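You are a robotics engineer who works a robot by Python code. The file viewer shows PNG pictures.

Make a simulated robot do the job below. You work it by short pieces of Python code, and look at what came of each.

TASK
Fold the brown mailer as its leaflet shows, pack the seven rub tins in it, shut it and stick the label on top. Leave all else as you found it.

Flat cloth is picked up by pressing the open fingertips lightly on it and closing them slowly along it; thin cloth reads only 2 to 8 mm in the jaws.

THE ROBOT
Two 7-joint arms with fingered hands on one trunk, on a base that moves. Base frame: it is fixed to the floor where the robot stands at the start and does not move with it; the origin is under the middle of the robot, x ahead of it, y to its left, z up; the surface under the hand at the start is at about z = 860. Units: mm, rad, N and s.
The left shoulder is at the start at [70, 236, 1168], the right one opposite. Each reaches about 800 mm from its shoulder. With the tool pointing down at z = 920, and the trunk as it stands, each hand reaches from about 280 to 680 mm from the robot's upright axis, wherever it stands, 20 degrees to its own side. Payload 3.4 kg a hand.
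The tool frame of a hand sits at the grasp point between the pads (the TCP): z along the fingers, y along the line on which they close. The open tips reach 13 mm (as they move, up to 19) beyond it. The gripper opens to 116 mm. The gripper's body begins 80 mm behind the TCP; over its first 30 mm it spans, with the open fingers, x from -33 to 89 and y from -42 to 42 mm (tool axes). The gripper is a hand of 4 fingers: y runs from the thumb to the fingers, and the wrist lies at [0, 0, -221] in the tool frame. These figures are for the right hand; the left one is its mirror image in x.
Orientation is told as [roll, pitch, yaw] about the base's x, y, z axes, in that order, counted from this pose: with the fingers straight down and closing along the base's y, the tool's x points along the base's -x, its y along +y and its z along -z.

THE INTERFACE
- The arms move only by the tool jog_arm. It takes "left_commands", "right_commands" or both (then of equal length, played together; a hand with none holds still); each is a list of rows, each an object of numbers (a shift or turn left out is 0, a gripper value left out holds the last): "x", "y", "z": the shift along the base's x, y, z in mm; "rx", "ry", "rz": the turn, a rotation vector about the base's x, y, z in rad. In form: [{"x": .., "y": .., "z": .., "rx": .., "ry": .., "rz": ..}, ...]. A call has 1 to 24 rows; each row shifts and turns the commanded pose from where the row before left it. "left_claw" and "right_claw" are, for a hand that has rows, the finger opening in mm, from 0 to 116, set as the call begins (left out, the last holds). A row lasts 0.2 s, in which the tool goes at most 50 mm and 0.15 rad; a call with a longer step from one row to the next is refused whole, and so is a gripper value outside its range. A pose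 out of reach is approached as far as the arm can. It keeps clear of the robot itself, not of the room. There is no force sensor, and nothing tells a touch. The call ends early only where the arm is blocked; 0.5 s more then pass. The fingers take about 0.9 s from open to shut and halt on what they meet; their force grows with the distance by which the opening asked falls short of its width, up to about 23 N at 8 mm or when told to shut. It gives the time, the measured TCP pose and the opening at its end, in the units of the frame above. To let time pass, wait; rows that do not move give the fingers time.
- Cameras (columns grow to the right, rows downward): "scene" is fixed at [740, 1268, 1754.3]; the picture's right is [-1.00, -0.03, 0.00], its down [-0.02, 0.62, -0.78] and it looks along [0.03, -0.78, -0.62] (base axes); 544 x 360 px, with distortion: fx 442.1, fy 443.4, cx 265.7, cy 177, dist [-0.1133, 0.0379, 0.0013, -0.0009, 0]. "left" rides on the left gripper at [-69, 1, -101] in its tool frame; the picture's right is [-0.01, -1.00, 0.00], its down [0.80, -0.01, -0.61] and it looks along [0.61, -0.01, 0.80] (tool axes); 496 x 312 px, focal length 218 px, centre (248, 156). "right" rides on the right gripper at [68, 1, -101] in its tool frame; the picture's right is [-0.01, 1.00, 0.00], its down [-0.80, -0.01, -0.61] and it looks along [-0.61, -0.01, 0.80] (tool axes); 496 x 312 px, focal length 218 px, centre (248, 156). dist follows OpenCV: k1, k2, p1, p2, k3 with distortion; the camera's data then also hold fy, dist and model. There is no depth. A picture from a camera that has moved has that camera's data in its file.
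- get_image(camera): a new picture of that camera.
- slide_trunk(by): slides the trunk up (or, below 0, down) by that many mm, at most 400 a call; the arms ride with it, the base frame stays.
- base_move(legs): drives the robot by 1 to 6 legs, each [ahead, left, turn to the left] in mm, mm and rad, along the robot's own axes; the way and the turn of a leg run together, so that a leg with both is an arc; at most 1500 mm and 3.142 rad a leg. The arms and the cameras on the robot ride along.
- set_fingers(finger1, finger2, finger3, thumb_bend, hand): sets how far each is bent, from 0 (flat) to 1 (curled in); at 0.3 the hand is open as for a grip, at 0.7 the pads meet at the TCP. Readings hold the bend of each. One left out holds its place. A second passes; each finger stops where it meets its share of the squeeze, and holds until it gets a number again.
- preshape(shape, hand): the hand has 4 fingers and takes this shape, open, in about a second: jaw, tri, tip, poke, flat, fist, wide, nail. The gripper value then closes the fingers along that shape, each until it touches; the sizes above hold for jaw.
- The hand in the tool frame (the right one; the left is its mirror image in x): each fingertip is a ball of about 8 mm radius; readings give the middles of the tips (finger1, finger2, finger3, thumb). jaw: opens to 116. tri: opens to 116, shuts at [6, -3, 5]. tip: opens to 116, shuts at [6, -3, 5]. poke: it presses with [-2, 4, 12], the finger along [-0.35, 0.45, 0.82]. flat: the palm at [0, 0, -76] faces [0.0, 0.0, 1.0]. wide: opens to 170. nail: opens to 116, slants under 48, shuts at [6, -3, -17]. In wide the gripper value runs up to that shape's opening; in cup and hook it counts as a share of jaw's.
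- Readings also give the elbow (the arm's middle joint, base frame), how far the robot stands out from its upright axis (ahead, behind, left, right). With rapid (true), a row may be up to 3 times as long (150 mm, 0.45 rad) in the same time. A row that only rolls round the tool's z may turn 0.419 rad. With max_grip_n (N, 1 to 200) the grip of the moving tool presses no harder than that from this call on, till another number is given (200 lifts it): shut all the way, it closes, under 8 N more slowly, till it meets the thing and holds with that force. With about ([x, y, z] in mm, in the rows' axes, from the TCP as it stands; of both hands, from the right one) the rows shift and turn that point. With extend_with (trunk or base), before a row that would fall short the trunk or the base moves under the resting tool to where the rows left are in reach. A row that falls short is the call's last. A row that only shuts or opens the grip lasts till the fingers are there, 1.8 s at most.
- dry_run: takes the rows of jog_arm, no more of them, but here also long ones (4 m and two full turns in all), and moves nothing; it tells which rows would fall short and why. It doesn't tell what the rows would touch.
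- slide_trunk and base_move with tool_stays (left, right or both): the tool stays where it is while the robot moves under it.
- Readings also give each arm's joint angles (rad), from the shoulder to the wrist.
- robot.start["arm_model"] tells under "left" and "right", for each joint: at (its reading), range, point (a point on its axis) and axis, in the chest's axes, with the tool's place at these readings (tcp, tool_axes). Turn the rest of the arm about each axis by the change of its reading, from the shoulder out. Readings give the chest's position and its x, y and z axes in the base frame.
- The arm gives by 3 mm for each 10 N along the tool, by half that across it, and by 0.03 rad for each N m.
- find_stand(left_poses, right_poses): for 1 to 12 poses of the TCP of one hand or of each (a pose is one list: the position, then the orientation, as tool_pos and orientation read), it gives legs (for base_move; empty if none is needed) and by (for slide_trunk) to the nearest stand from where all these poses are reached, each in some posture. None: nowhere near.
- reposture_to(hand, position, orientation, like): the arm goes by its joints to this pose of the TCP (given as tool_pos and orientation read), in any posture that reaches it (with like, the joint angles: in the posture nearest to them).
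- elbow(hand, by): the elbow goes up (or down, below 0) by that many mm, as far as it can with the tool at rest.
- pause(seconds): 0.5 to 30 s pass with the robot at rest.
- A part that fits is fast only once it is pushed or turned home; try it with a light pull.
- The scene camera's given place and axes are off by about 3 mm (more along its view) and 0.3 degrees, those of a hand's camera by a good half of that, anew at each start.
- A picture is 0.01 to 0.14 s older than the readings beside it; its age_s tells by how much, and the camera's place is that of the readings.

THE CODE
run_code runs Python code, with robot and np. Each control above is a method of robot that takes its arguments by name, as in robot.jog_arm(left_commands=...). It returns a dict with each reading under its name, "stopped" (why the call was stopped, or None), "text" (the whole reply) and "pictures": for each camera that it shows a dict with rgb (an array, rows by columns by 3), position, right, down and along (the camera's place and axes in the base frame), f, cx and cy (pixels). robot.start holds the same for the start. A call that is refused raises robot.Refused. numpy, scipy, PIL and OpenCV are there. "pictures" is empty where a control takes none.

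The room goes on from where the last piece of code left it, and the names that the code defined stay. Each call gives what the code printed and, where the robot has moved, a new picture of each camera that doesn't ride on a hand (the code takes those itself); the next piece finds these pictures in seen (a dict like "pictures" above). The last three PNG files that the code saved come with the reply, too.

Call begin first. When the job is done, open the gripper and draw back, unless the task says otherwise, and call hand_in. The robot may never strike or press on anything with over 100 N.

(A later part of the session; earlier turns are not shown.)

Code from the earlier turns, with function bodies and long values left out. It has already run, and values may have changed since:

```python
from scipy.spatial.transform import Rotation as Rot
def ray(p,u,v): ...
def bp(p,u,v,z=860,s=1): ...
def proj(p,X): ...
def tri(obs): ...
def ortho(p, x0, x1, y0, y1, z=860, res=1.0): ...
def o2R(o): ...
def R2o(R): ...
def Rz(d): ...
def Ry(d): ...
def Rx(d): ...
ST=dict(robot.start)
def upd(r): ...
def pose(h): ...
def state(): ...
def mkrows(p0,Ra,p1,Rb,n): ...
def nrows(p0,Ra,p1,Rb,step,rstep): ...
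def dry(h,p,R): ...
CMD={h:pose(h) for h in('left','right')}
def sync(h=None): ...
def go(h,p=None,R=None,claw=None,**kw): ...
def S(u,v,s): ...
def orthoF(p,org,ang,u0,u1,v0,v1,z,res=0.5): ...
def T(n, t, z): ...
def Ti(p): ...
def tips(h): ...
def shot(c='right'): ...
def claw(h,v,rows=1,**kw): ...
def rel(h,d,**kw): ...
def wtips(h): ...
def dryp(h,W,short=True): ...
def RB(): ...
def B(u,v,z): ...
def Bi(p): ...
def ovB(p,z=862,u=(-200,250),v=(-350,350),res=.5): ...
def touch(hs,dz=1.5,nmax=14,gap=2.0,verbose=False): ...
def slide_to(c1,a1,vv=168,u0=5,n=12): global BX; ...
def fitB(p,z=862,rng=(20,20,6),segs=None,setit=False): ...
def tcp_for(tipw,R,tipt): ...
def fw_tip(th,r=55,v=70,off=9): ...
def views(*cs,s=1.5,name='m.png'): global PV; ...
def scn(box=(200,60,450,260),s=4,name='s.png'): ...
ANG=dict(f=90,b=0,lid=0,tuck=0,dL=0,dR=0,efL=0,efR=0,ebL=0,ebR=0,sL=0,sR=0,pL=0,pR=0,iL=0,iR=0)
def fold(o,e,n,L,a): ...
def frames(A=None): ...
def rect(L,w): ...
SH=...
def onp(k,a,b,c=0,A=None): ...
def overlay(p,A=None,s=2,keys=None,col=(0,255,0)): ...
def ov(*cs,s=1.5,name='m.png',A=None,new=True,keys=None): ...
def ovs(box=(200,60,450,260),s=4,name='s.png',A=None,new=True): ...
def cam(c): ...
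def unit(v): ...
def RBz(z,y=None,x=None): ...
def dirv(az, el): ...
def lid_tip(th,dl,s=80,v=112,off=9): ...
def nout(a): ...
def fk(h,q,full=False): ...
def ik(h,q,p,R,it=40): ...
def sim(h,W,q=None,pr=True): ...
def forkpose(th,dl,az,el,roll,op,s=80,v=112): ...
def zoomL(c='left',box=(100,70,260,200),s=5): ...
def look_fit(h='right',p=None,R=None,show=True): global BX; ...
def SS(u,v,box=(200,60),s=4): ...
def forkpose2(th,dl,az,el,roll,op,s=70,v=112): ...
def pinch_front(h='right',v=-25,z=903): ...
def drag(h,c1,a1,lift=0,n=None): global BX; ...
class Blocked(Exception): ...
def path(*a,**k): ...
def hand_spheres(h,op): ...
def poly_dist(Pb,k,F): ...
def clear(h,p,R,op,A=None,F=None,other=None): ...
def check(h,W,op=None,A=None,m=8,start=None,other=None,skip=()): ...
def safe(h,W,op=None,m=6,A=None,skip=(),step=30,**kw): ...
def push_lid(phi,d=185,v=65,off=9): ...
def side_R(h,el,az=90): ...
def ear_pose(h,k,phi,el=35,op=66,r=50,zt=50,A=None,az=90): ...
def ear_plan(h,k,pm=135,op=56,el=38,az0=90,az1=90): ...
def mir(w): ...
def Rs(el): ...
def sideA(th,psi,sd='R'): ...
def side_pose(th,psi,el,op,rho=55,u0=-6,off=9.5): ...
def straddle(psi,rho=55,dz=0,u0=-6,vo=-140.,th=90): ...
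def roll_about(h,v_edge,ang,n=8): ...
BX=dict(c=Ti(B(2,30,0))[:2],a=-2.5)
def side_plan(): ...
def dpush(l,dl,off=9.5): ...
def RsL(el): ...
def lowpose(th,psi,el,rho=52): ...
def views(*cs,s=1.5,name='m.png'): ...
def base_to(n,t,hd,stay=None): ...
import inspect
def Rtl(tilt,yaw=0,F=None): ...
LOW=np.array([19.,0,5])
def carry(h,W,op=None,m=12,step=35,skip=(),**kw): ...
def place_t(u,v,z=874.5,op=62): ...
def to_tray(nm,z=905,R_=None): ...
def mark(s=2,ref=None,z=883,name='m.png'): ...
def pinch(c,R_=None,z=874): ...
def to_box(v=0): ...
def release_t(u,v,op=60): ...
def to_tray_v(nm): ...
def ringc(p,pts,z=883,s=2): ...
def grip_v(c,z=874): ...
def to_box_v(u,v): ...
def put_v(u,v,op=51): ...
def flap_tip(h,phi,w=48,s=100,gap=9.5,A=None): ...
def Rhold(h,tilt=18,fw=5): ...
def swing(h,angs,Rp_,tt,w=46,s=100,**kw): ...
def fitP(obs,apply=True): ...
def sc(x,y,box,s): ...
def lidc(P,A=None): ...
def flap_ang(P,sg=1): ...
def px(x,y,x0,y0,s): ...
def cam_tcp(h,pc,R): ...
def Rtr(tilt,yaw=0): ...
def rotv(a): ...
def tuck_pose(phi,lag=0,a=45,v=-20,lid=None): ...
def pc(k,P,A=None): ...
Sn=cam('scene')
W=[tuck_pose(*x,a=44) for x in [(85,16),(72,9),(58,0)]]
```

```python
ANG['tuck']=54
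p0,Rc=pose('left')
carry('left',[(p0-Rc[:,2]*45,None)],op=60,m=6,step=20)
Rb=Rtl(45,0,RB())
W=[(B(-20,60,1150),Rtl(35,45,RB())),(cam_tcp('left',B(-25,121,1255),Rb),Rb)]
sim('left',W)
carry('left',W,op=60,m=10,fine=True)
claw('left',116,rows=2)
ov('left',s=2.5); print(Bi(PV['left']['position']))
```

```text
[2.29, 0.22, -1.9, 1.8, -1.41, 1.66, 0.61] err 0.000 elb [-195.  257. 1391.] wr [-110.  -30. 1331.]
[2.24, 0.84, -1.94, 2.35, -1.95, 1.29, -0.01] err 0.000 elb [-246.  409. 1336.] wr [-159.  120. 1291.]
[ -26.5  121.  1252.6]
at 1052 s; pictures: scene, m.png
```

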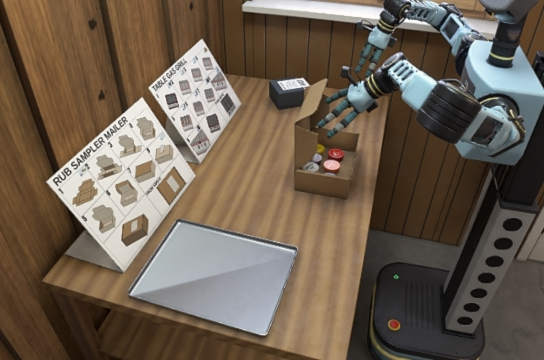

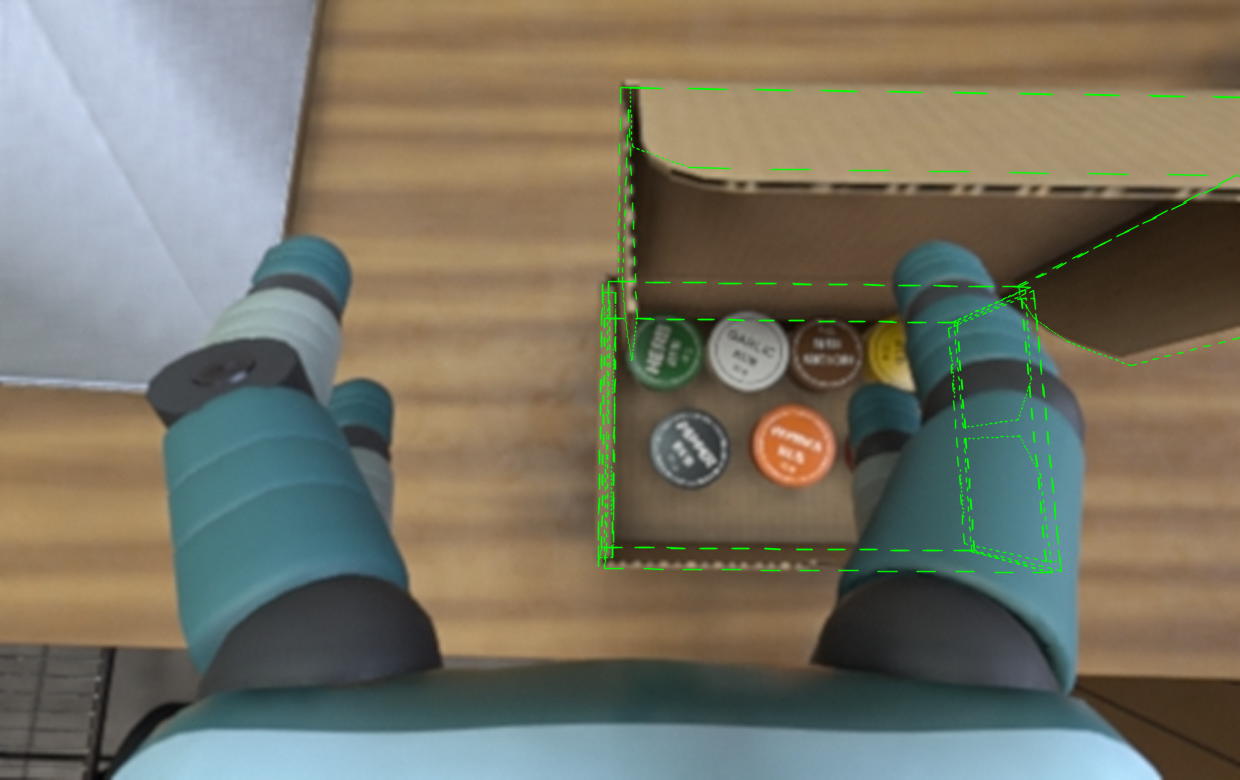

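```python
ANG['tuck']=59; ANG['dL']=92; ANG['lid']=-2.5; BX['c']=Ti(B(2,0,0))[:2]
def lid_pose(lid,gap=9.5,s0=143,v=0):
    tilt=np.interp(lid,[0,85],[0,25]); s=s0+8*np.radians(tilt-max(lid,0))
    R_=Rtl(tilt,0,RB()); return (tcp_for(onp('lid',s,v,-gap,{'lid':lid}),R_,LOW),R_)
R0b=Rtl(0,0,RB())
WA=[(tcp_for(B(0,20,1165),Rtl(20,0,RB()),LOW),Rtl(20,0,RB())),(tcp_for(B(108,0,1140),R0b,LOW),R0b),lid_pose(-2.5,20)]
angs=[-2.5,10,20,30,40,50,60,70,80]
WB=[lid_pose(a) for a in angs]
print(check('left',WA,op=80,m=8),dryp('left',WA+WB)); sim('left',WA+WB[::2])
check('left',WB,op=80,m=8,A=[{'lid':a} for a in angs],start=WA[-1])
```

```text
True left hand would fall short: row 2, 3 (row 2: the arm is stretched; short by 10.0 mm and 0.035 rad; another posture of the arm reaches the last pose; with extend_with the robot looks for a place from which the rows are in reach)
[2.27, 0.35, -1.86, 1.65, -1.25, 1.38, -0.36] err 0.001 elb [-200.  291. 1384.] wr [ -60.   20. 1384.]
[1.86, -0.35, -1.94, 0.09, -1.08, 1.78, -1.14] err 0.049 elb [-166.  105. 1280.] wr [ 110.    7. 1364.]
[1.77, -0.3, -1.95, 0.2, -1.11, 1.66, -1.1] err 0.034 elb [-156.  117. 1260.] wr [ 123.    3. 1305.]
[1.78, -0.3, -1.94, 0.22, -1.1, 1.68, -1.08] err 0.001 elb [-157.  118. 1261.] wr [ 121.   -0. 1307.]
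[2.01, 0.12, -1.96, 1.21, -1.13, 1.39, -0.61] err 0.001 elb [-155.  232. 1325.] wr [  42.    0. 1302.]
[2.08, 0.23, -1.99, 1.59, -1.26, 1.23, -0.35] err 0.000 elb [-166.  262. 1342.] wr [ -24.   -0. 1278.]
[2.11, 0.26, -2.04, 1.84, -1.45, 1.11, -0.09] err 0.000 elb [-170.  270. 1347.] wr [ -80.   -0. 1238.]
[2.08, 0.22, -2.12, 1.99, -1.7, 1.04, 0.18] err 0.000 elb [-165.  261. 1339.] wr [-121.    0. 1188.]
  left wp 0 {'lid': (-2, 'distTn'), 'tuck': (-1, 'distTn')}
  left wp 1 {'lid': (0, 'tipTn'), 'tuck': (1, 'distTn')}
  left wp 2 {'lid': (0, 'tipTn'), 'tuck': (3, 'distTn')}
  left wp 3 {'lid': (0, 'tipFn'), 'tuck': (5, 'distTn')}
  left wp 4 {'lid': (0, 'tipTn'), 'tuck': (7, 'distTn')}
  left wp 5 {'lid': (0, 'tipTn')}
  left wp 6 {'lid': (0, 'tipTn')}
  left wp 7 {'lid': (0, 'tipFn')}
  left wp 8 {'lid': (0, 'tipTn')}
at 1052 s; pictures: scene
```

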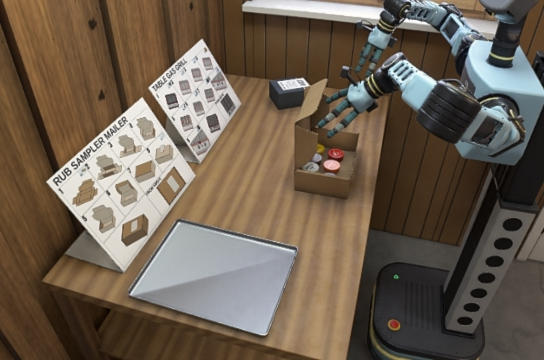

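```python
def lid_pose(lid,gap=9.5,s0=149,v=25):
    tilt=np.interp(lid,[0,85],[7,25]); s=s0+8*np.radians(tilt-7-max(lid,0))
    R_=Rtl(tilt,0,RB()); return (tcp_for(onp('lid',s,v,-gap,{'lid':lid}),R_,LOW),R_)
R7=Rtl(9,0,RB())
WA=[(tcp_for(B(10,40,1155),Rtl(20,0,RB()),LOW),Rtl(20,0,RB())),(tcp_for(B(65,25,1140),R7,LOW),R7),(tcp_for(B(104,25,1115),R7,LOW),R7),lid_pose(-2.5,18)]
claw('left',80,rows=2)
sim('left',WA)
carry('left',WA,op=80,m=3,step=25,fine=True)
WB=[lid_pose(a) for a in [0,10,20,30,40]]
print(dryp('left',WB)); path(L=WB,step=10,rstep=.06)
ANG['lid']=40
ov('left','right',s=1.5); ovs(box=(280,90,380,210),s=8)
```

```text
[2.25, 0.4, -1.89, 1.67, -1.28, 1.36, -0.4] err 0.001 elb [-200.  305. 1377.] wr [ -50.   40. 1374.]
[2.09, 0.16, -1.9, 1.13, -1.13, 1.49, -0.69] err 0.001 elb [-165.  242. 1346.] wr [  48.   25. 1367.]
[1.98, 0.05, -1.92, 0.88, -1.16, 1.48, -0.82] err 0.000 elb [-152.  212. 1319.] wr [  87.   25. 1342.]
[1.91, 0.02, -1.93, 0.8, -1.17, 1.47, -0.86] err 0.000 elb [-146.  202. 1300.] wr [ 102.   25. 1313.]
every row is in reach
at 1061 s; pictures: scene, m.png, s.png
```

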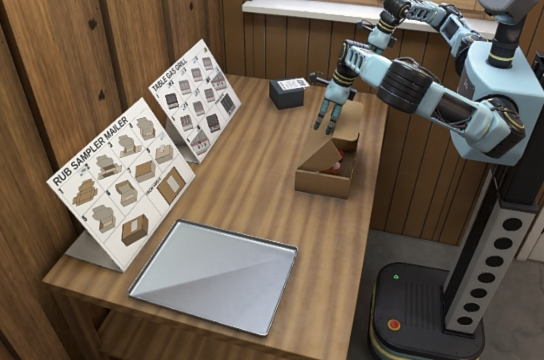

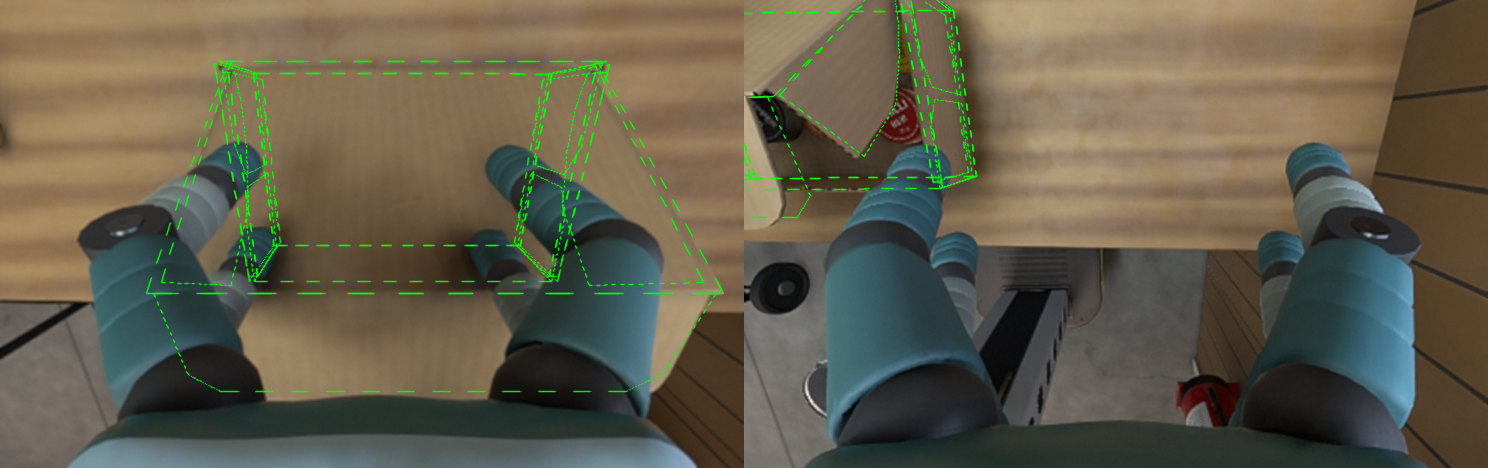

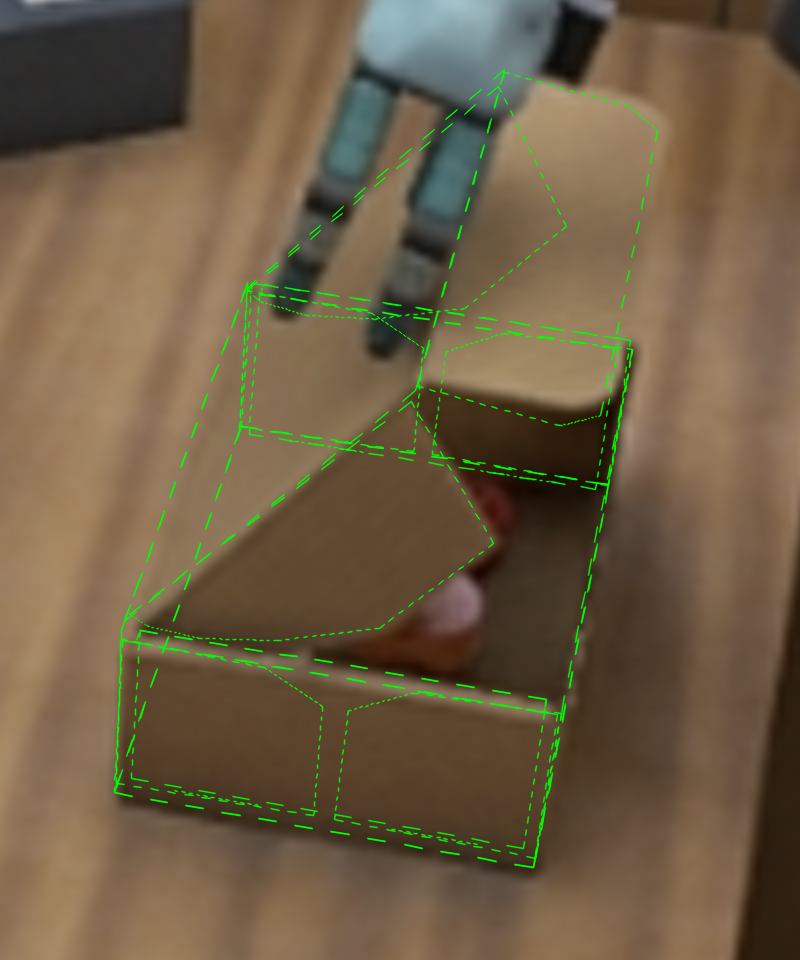

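```python
ANG['tuck']=53
WB=[lid_pose(a) for a in [48,56,65]]
path(L=WB,step=7,rstep=.06,free=False)
ANG['lid']=65
print(pose('left')[0]-CMD['left'][0])
ov('right',s=2); scn(box=(285,110,375,205),s=10)
```

```text
[0.3 0.8 0.4]
at 1064 s; pictures: scene, m.png, s.png
```

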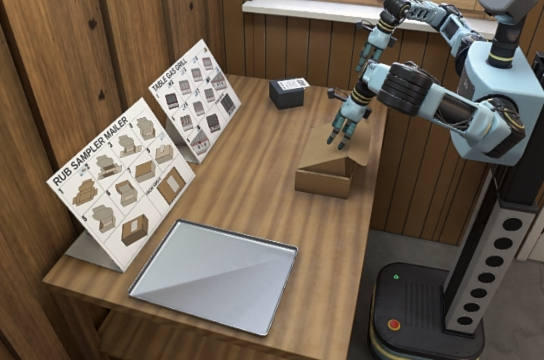

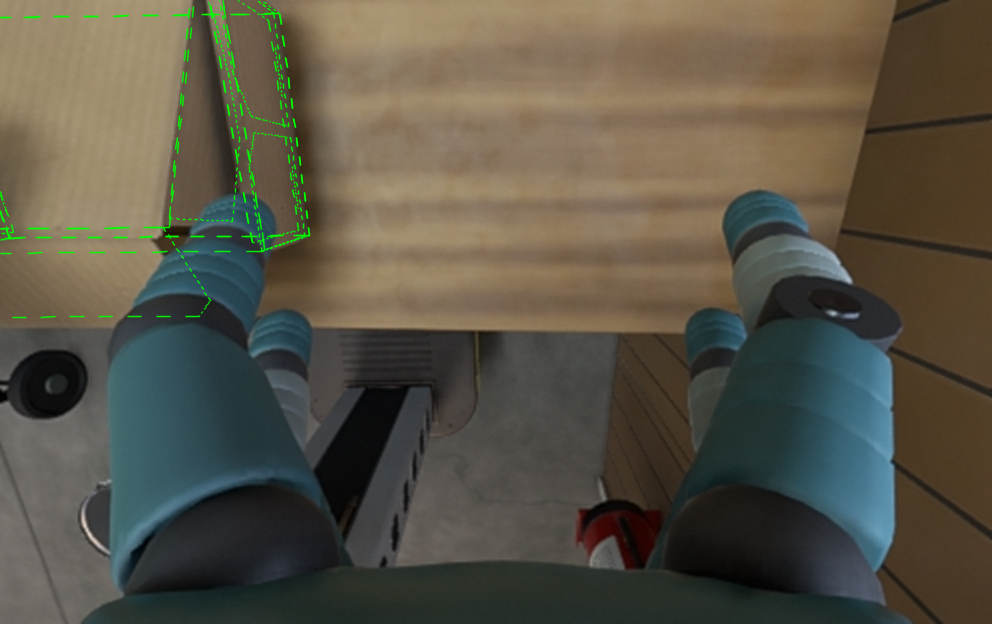

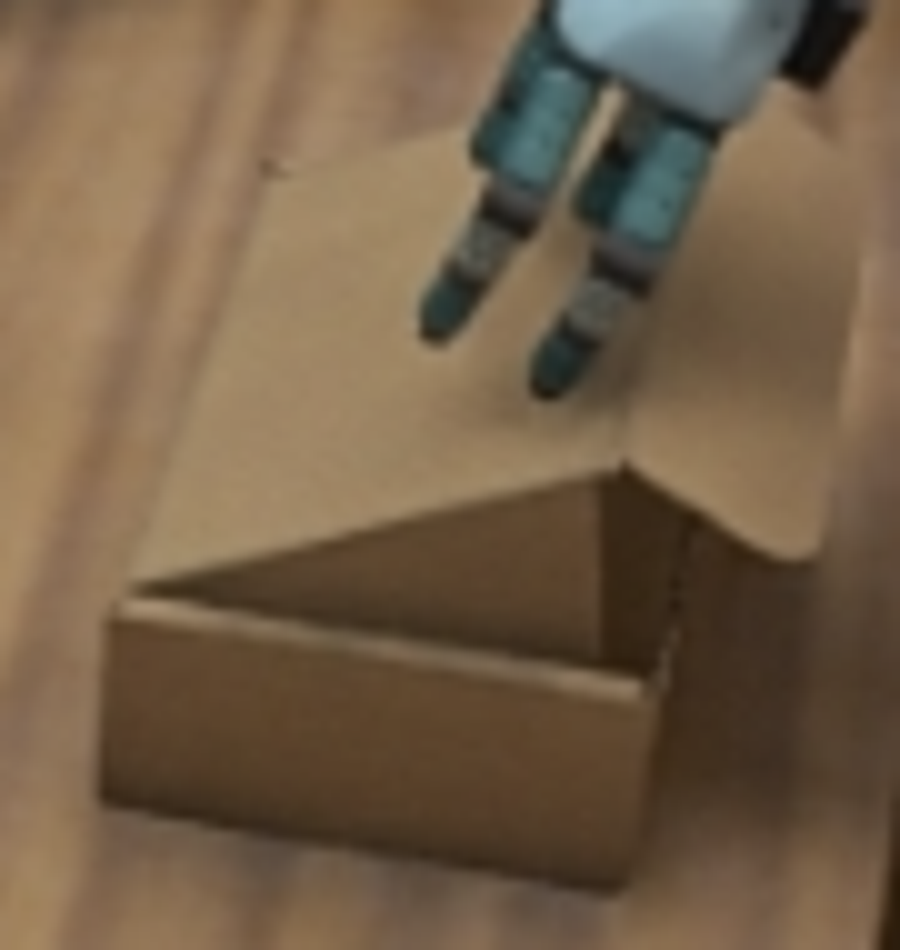

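```python
path(L=[lid_pose(a) for a in [72,78,83]],step=6,rstep=.06,free=False)
print(pose('left')[0]-CMD['left'][0])
ovs(box=(285,110,385,205),s=9,A={'lid':83},name='a.png')
path(L=[lid_pose(a) for a in [75,65,55,45,38]],step=9,rstep=.06,free=False)
rel('left',[0,0,35],step=15)
ANG['lid']=44
ovs(box=(285,110,385,205),s=9); ov('left','right',s=1.5)
Rs_=Rtr(5); NEAR_R=np.array([-19.,0,5]); print((RB().T@Rs_).round(2))
WS=[(tcp_for(B(60,-240,1060),Rs_,NEAR_R),Rs_),(tcp_for(B(112,-200,1000),Rs_,NEAR_R),Rs_),(tcp_for(B(108,-35,975),Rs_,NEAR_R),Rs_),(tcp_for(B(102,-35,920),Rs_,NEAR_R),Rs_),(tcp_for(B(92,-35,920),Rs_,NEAR_R),Rs_)]
print(check('right',WS,op=116,m=20),dryp('right',WS)); sim('right',WS)
```

```text
[-0.1  1.3 -0.7]
[[ 1.  -0.   0.1]
 [-0.  -1.   0. ]
 [ 0.1 -0.  -1. ]]
  right wp 2 {'other': (1, 'wrist/cam')}
  right wp 3 {'b': (7, 'distFn'), 'lid': (7, 'distFn'), 'dR': (15, 'distFn'), 'other': (3, 'wrist/cam')}
  right wp 4 {'b': (-3, 'distFn'), 'lid': (-3, 'distFn'), 'ebR': (17, 'distFn'), 'dR': (9, 'distFn'), 'pR': (16, 'distFn'), 'iR': (15, 'distFn'), 'other': (-5, 'wrist/distTc')}
False every row is in reach
[1.61, 0.77, -1.42, 1.49, -1.62, 1.69, -0.84] err 0.000 elb [-181. -419. 1231.] wr [  59. -240. 1287.]
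[1.51, 0.52, -1.43, 1.16, -1.72, 1.58, -0.92] err 0.000 elb [-147. -361. 1206.] wr [ 111. -200. 1227.]
[1.49, 0.04, -1.46, 0.82, -1.76, 1.53, -0.78] err 0.000 elb [-126. -231. 1199.] wr [ 107.  -35. 1202.]
[1.39, 0.05, -1.49, 0.83, -1.81, 1.44, -0.76] err 0.000 elb [-129. -233. 1172.] wr [ 101.  -35. 1147.]
[1.39, 0.09, -1.5, 0.93, -1.82, 1.45, -0.71] err 0.000 elb [-129. -244. 1171.] wr [  91.  -35. 1147.]
at 1070 s; pictures: scene, a.png, s.png, m.png
```

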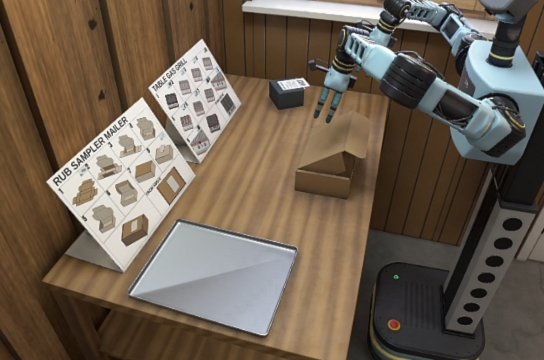

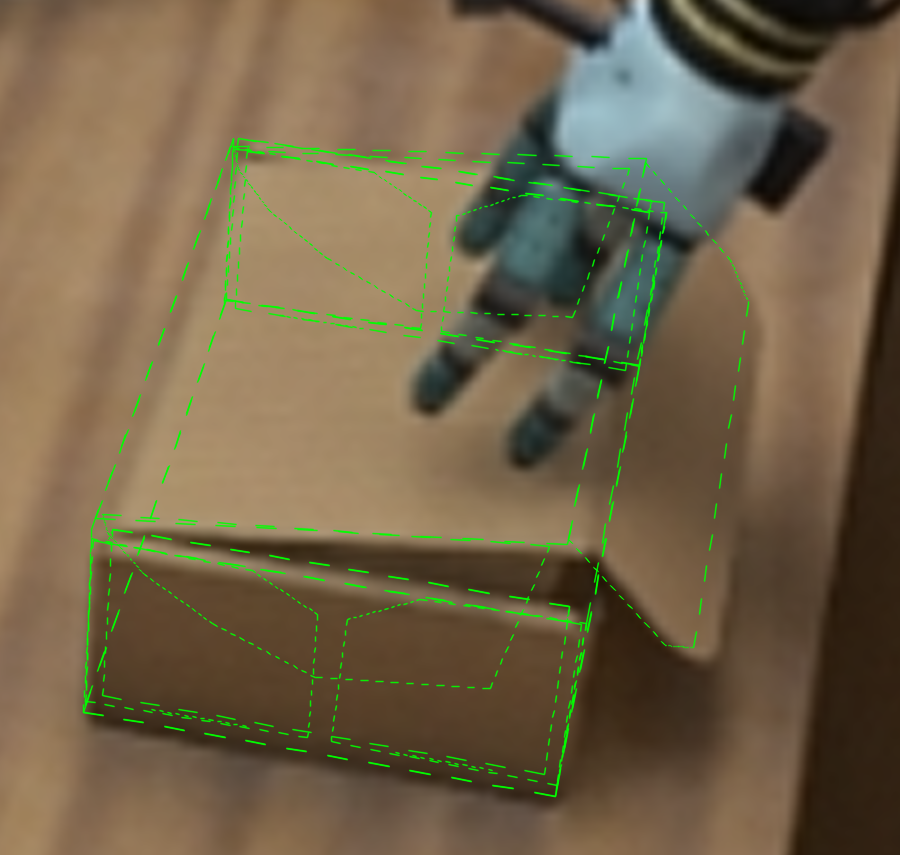

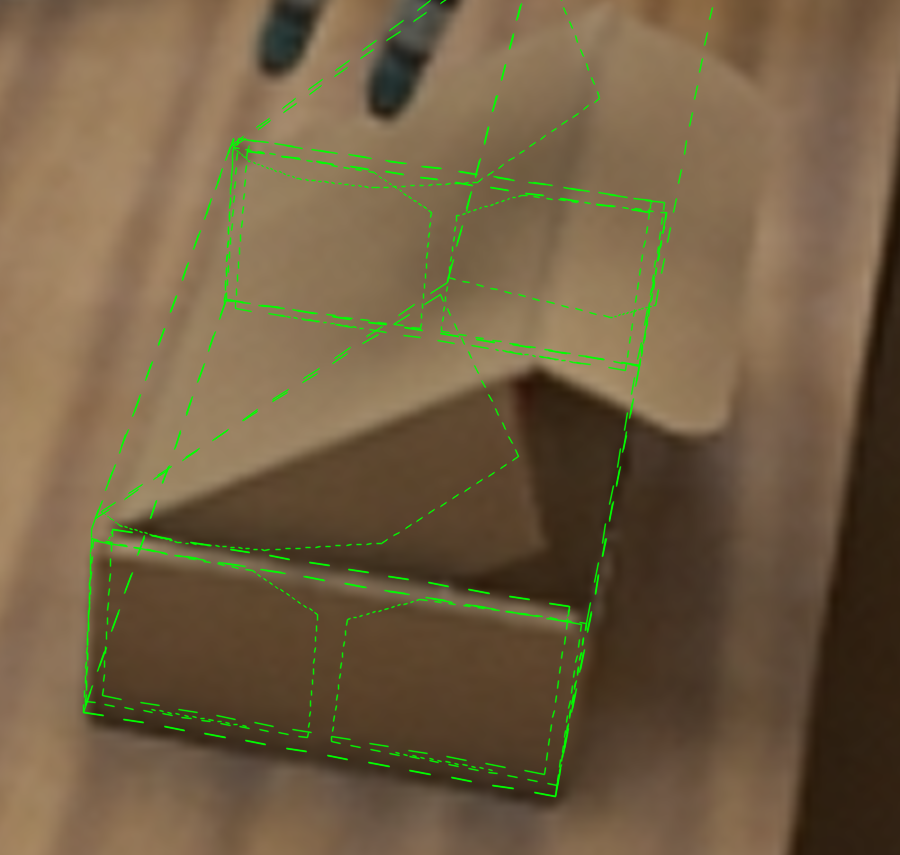

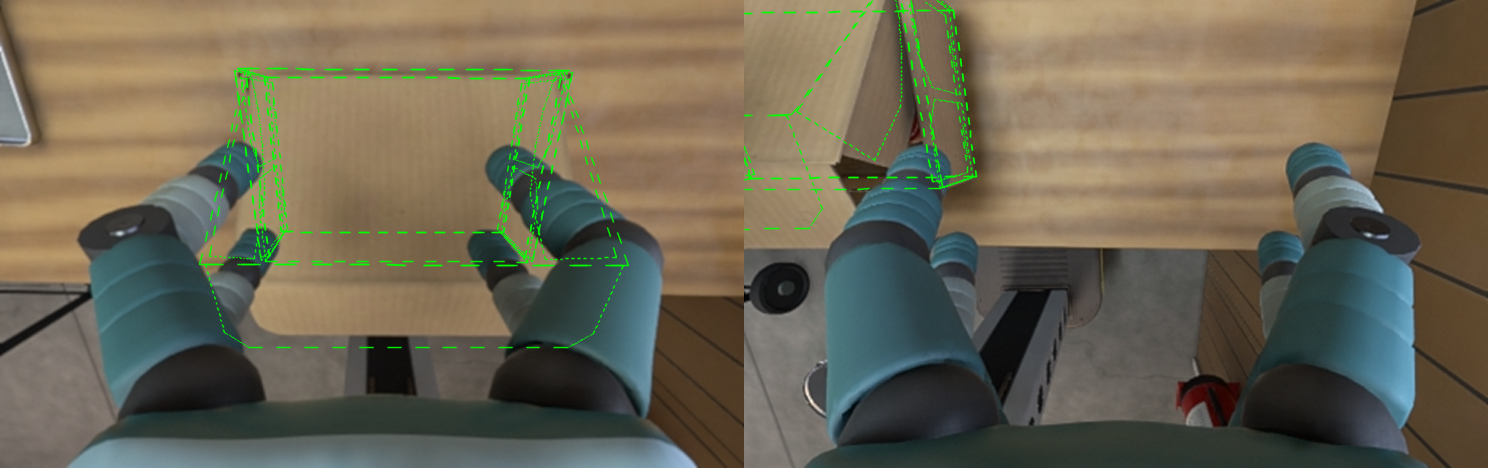

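```python
ANG['lid']=62
Rl=Rtl(50,0,RB())
W=[(cam_tcp('left',B(-85,60,1170),Rtl(35,0,RB())),Rtl(35,0,RB()))]
sim('left',W); carry('left',W,op=80,m=10,fine=True); claw('left',116,rows=2)
ov('left',s=2.5); print(Bi(PV['left']['position']))
ovs(box=(285,110,385,205),s=9)
```

```text
[2.21, 0.52, -2.02, 2.44, -1.9, 1.26, 0.38] err 0.000 elb [-202.  335. 1359.] wr [-211.   59. 1229.]
[ -86.7   60.5 1169.4]
at 1073 s; pictures: scene, m.png, s.png
```

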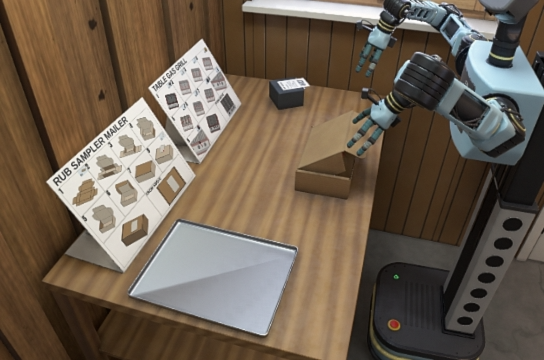

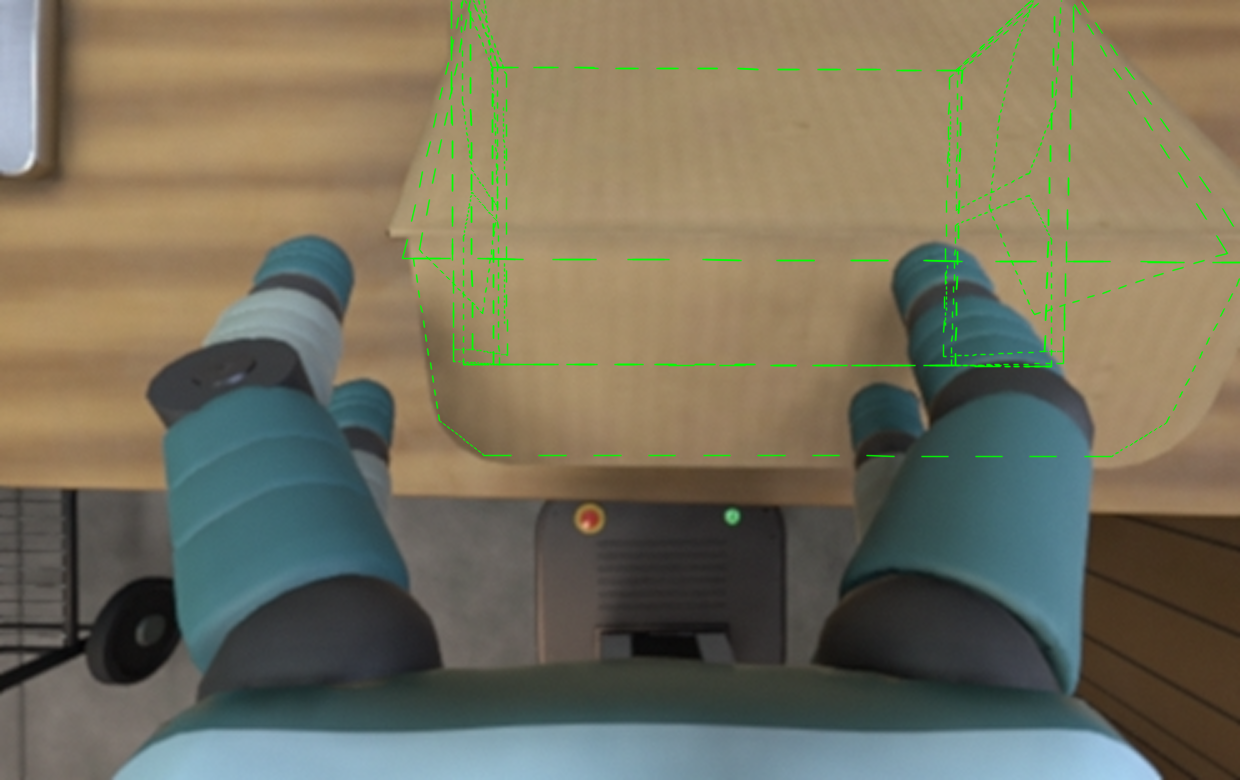

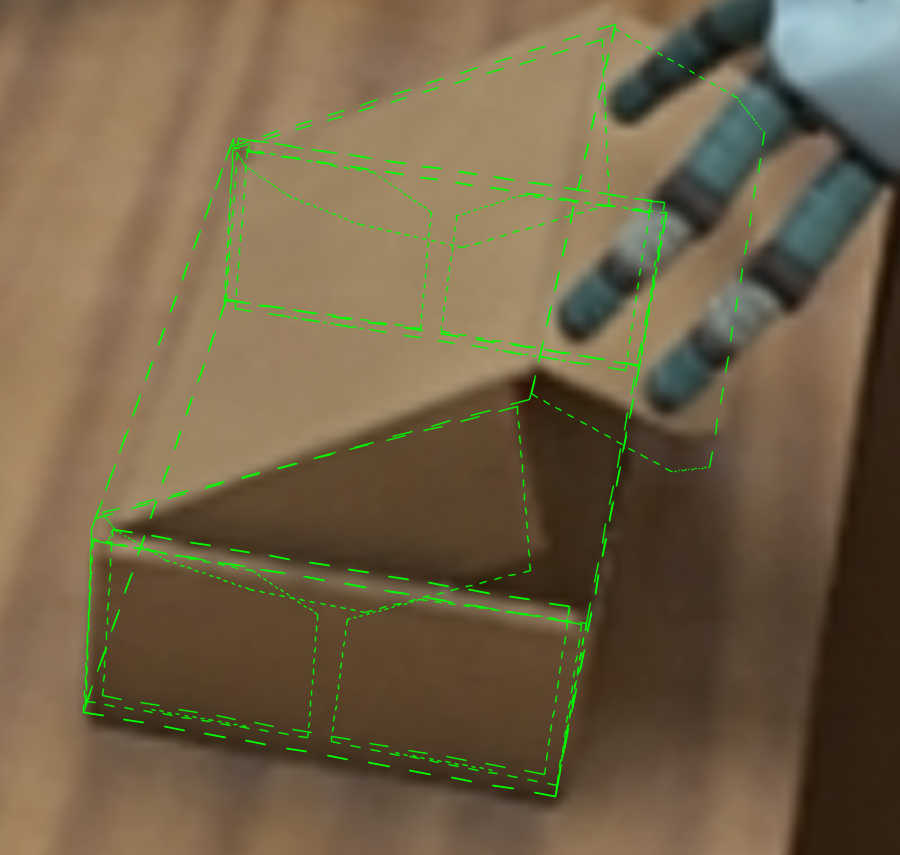

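```python
L_,Sn=PV['left'],PV['scene']
X,e=tri([(L_,*px(388,233,0,0,2.5)),(Sn,*px(537,368,285,110,9))]); print('crease L',Bi(X).round(1),e)
def line_uz(p,pix):   # ray -> (origin, dir) in the u-z plane
    o,d=ray(p,*pix); return Bi(o)[[0,2]],(d@RB())[[0,2]]
def isect(a,b):
    t=np.linalg.solve(np.c_[a[1],-b[1]],b[0]-a[0]); return a[0]+a[1]*t[0]
def at_v(p,pix,v):
    o,d=ray(p,*pix); o=Bi(o); d=d@RB(); return o+d*(v-o[1])/d[1]
print('edge by scene at v=100', at_v(Sn,px(724,425,285,110,9),100).round(1))
o,d=line_uz(L_,px(620,464,0,0,2.5)); print('edge ray',[ (o+d*(z-o[1])/d[1]).round(1) for z in (985,995,1005)])
print('hinge by scene',at_v(Sn,px(118,524,285,110,9),120).round(1),'wall rear top',at_v(Sn,px(97,548,285,110,9),133).round(1),'wall front top',at_v(Sn,px(583,630,285,110,9),133).round(1))
ov('right',s=2.5,name='b.png')
X,e=tri([(PV['right'],*px(832-744,165,0,0,1.5)),(Sn,*px(612,8,285,110,9))]); print('crease R',Bi(X).round(1),e)
```

```text
crease L [ -53.5  119.9 1026.7] [2.5, 2.5]
edge by scene at v=100 [-116.6  100.  1001.9]
edge ray [array([-117.8,  985. ]), array([-116.1,  995. ]), array([-114.4, 1005. ])]
hinge by scene [ 75.5 120.  936.5] wall rear top [ 79.9 133.  935.2] wall front top [-82.9 133.  935.6]
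crease R [ -53.5 -111.6 1026.4] [0.1, 0.1]
at 1073 s; pictures: b.png
```

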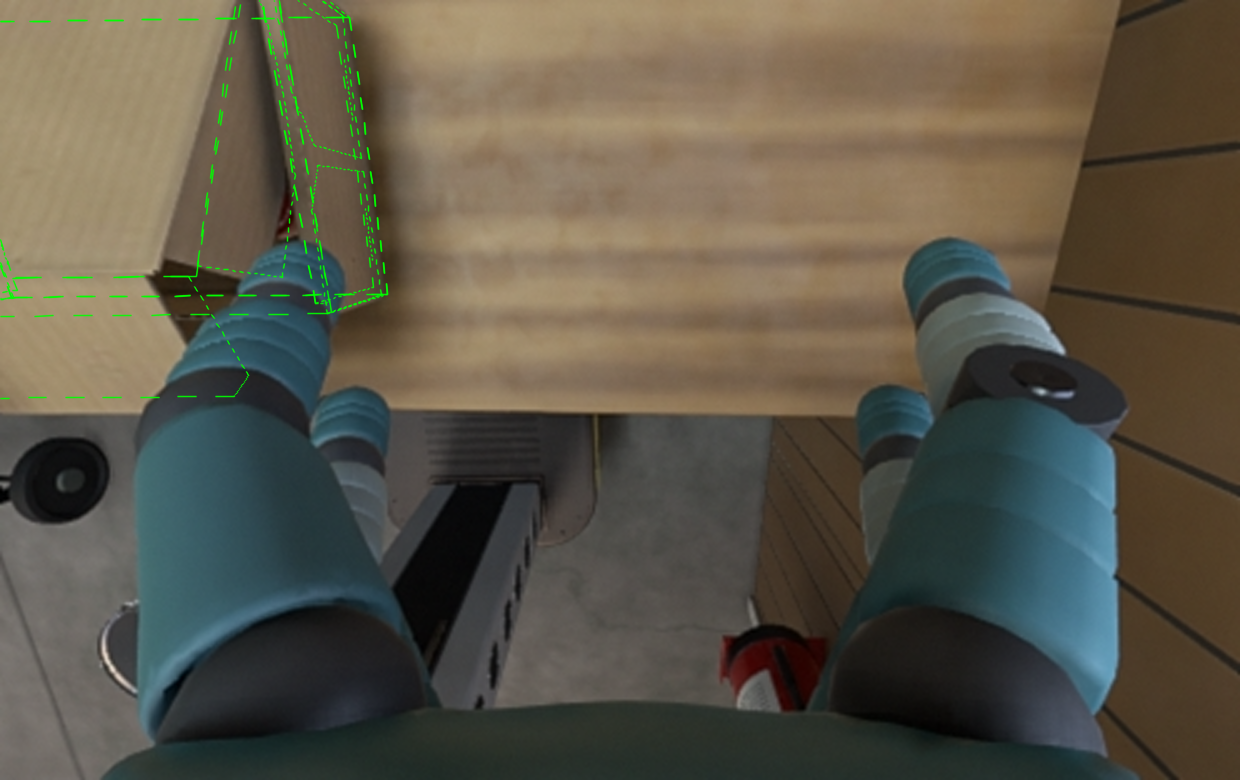

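```python
ANG.update(b=92,lid=54.3,tuck=55)
exec(inspect.getsource(frames).replace('n,158,','n,158.5,').replace('n,77,','n,76,')) if False else None
SH['tuck']=np.array([[0,-116],[50,-116],[67,-100],[67,100],[50,116],[0,116]],float)
FAR=np.array([-19.,0,4.5]); Rpu=Rtl(15,0,RB())
def AA(th,phi): return {'lid':180-ANG['b']-th,'tuck':phi}
def tk_pose(th,phi,gap=9.5,a0=48,v=0):
    a=a0-8*np.radians((phi-th)-21.5)
    return (tcp_for(onp('tuck',a,v,-gap,AA(th,phi)),Rpu,FAR),Rpu)
ST8=[(33.7,55),(31,70),(29.5,85),(28.5,100),(28,107),(24,107),(21,106),(19,105)]
for s_ in ST8: print(s_,Bi(onp('tuck',67,0,0,AA(*s_))).round(1),Bi(tk_pose(*s_)[0]+Rpu@FAR).round(1))
WL=[tk_pose(*s_) for s_ in ST8]
claw('left',80,rows=2)
carry('left',[tk_pose(33.7,55,gap=25)],op=80,m=6,fine=True)
print(dryp('left',WL)); sim('left',WL[::3])
Rs_=Rtr(3)
WS=[(tcp_for(B(60,-250,1050),Rs_,NEAR_R),Rs_),(tcp_for(B(108,-200,990),Rs_,NEAR_R),Rs_),(tcp_for(B(106,-30,965),Rs_,NEAR_R),Rs_),(tcp_for(B(101,-30,924),Rs_,NEAR_R),Rs_)]
carry('right',WS,op=116,m=6,step=30,fine=True)
check('left',WL,op=80,m=12,A=[AA(*s_) for s_ in ST8])
ov('left','right',s=1.5); ovs(box=(285,110,385,205),s=9)
```

```text
(33.7, 55) [-114.6    0.  1001.3] [-100.3   -0.  1017. ]
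(31, 70) [-108.2    0.   977.2] [-97.5   0.  998. ]
(29.5, 85) [-96.2   0.  960.5] [-90.5   0.  985.5]
(28.5, 100) [-80.8   0.  949.8] [-81.6  -0.  977.5]
(28, 107) [-73.   -0.  946.4] [-77.1   0.  974.7]
(24, 107) [-73.2  -0.  935.7] [-79.3   0.  964.3]
(21, 106) [-74.    0.  927.8] [-81.1   0.  956.4]
(19, 105) [-74.8  -0.  922.6] [-82.3  -0.  951.2]
every row is in reach
[2.1, 0.32, -1.93, 2.18, -1.51, 1.2, 0.22] err 0.000 elb [-174.  283. 1344.] wr [-177.    0. 1230.]
[2.01, 0.29, -2.01, 2.12, -1.63, 1.15, 0.22] err 0.000 elb [-161.  276. 1321.] wr [-158.    0. 1191.]
[1.96, 0.27, -2.04, 2.11, -1.69, 1.13, 0.25] err 0.000 elb [-155.  271. 1309.] wr [-158.    0. 1170.]
  left wp 0 {'tuck': (0, 'tipFc')}
  left wp 1 {'tuck': (0, 'tipFc')}
  left wp 2 {'tuck': (0, 'tipFc')}
  left wp 3 {'tuck': (0, 'tipFc')}
  left wp 4 {'tuck': (0, 'tipFc')}
  left wp 5 {'tuck': (0, 'tipFc')}
  left wp 6 {'lid': (12, 'distFc'), 'tuck': (0, 'tipFc')}
  left wp 7 {'f': (7, 'tipFc'), 'lid': (11, 'distTc'), 'tuck': (0, 'tipFc')}
at 1083 s; pictures: scene, m.png, s.png
```

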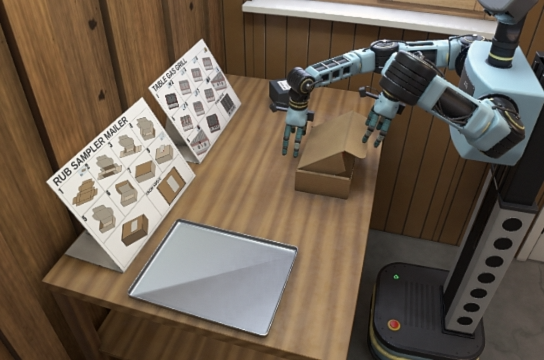

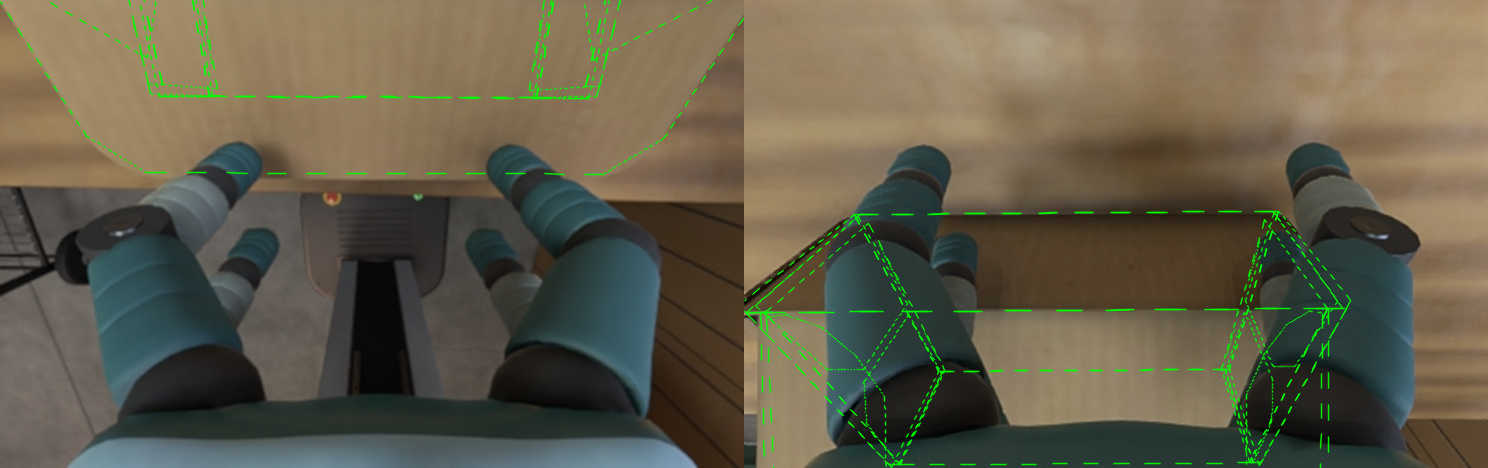

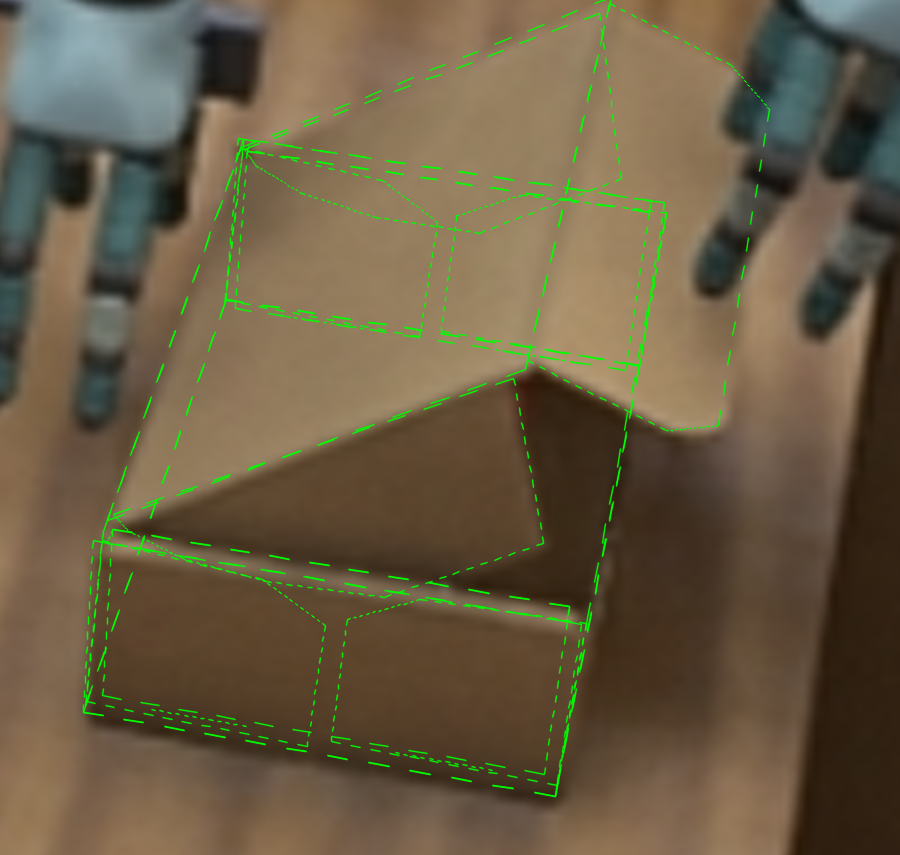

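```python
go('right',tcp_for(B(90.5,-30,924),Rs_,NEAR_R),Rs_,step=4,fine=True)
print([Bi(w).round(1) for w in wtips('right')])
path(L=WL[:4],step=5,fine=True)
print([Bi(w).round(1) for w in wtips('left')],[Bi(w).round(1) for w in wtips('right')])
ov('left','right',s=1.5,A=AA(*ST8[3])); ovs(box=(285,110,385,205),s=9,A=AA(*ST8[3]))
```

```text
[array([128.7, -97.8, 926.3]), array([ 91.1, -97.2, 923.5]), array([ 91.2,  34. , 924.1]), array([127.8,  34.5, 926.2])]
[array([-81. ,  48.2, 976.4]), array([-118.1,   48.1,  968. ]), array([-118.3,  -46.5,  966.9]), array([-81.3, -47.9, 976.1])] [array([129.2, -98. , 926.2]), array([ 91.4, -97.9, 924.7]), array([ 91.6,  33.8, 924. ]), array([128.3,  34.3, 926.1])]
at 1091 s; pictures: scene, m.png, s.png
```

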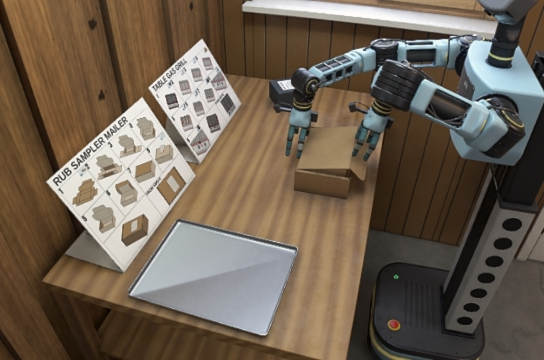

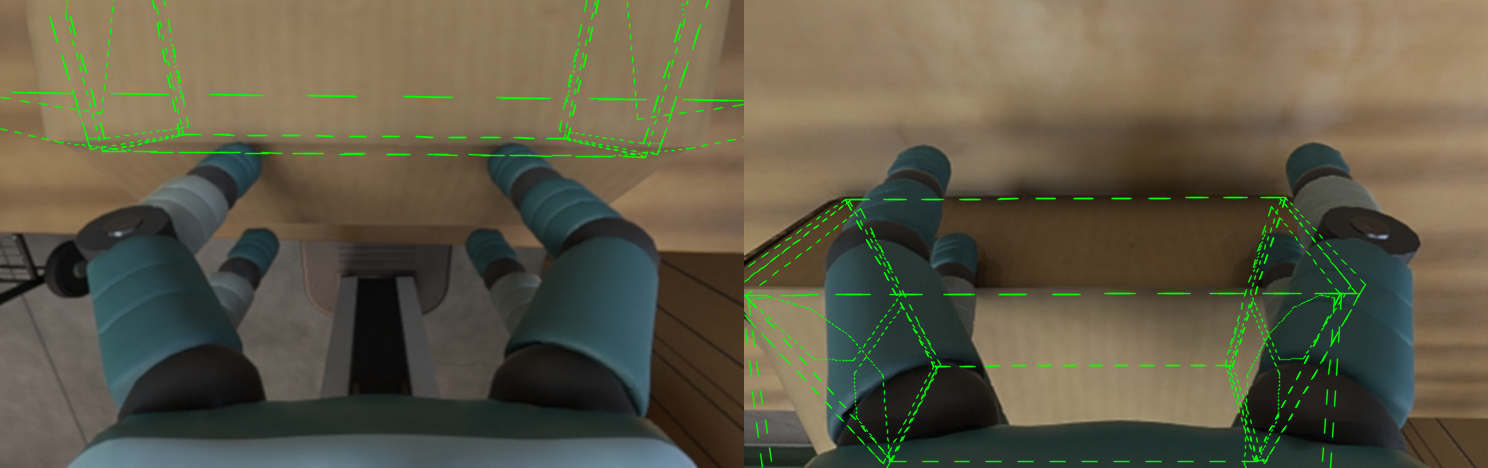

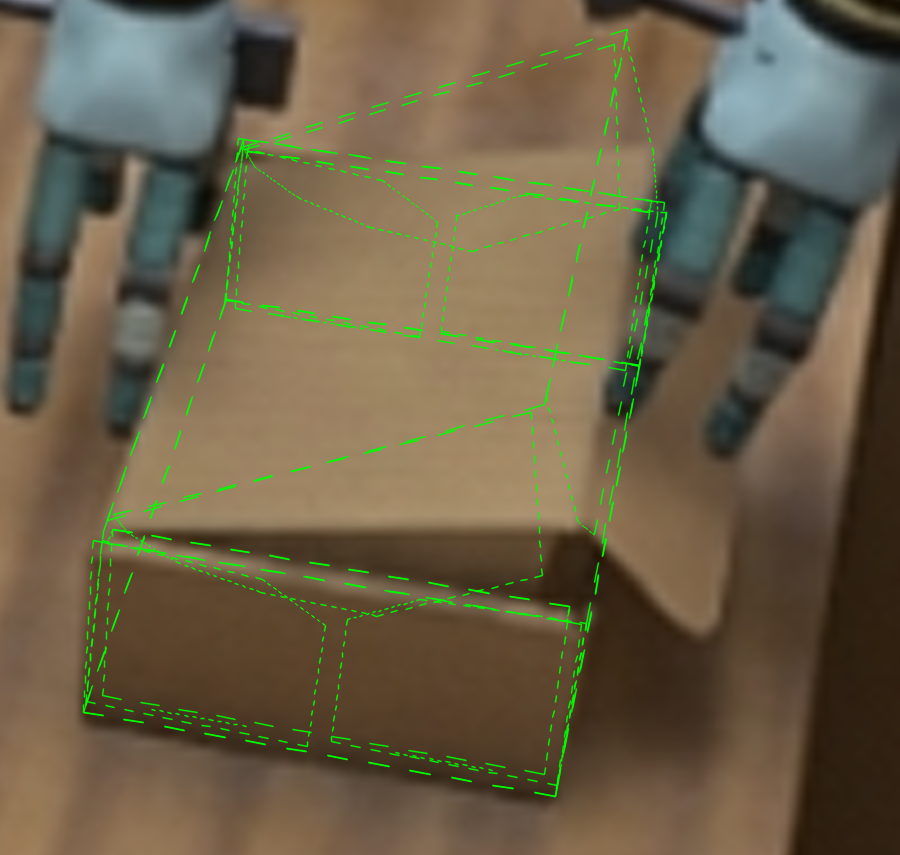

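```python
path(L=[(tcp_for(B(-88,0,1000),Rpu,FAR),Rpu),(tcp_for(B(-108,0,1035),Rpu,FAR),Rpu)],step=10,fine=True)
ov('left',s=1.5,name='a.png'); ovs(box=(285,110,385,205),s=9)
```

```text
at 1094 s; pictures: scene, a.png, s.png
```

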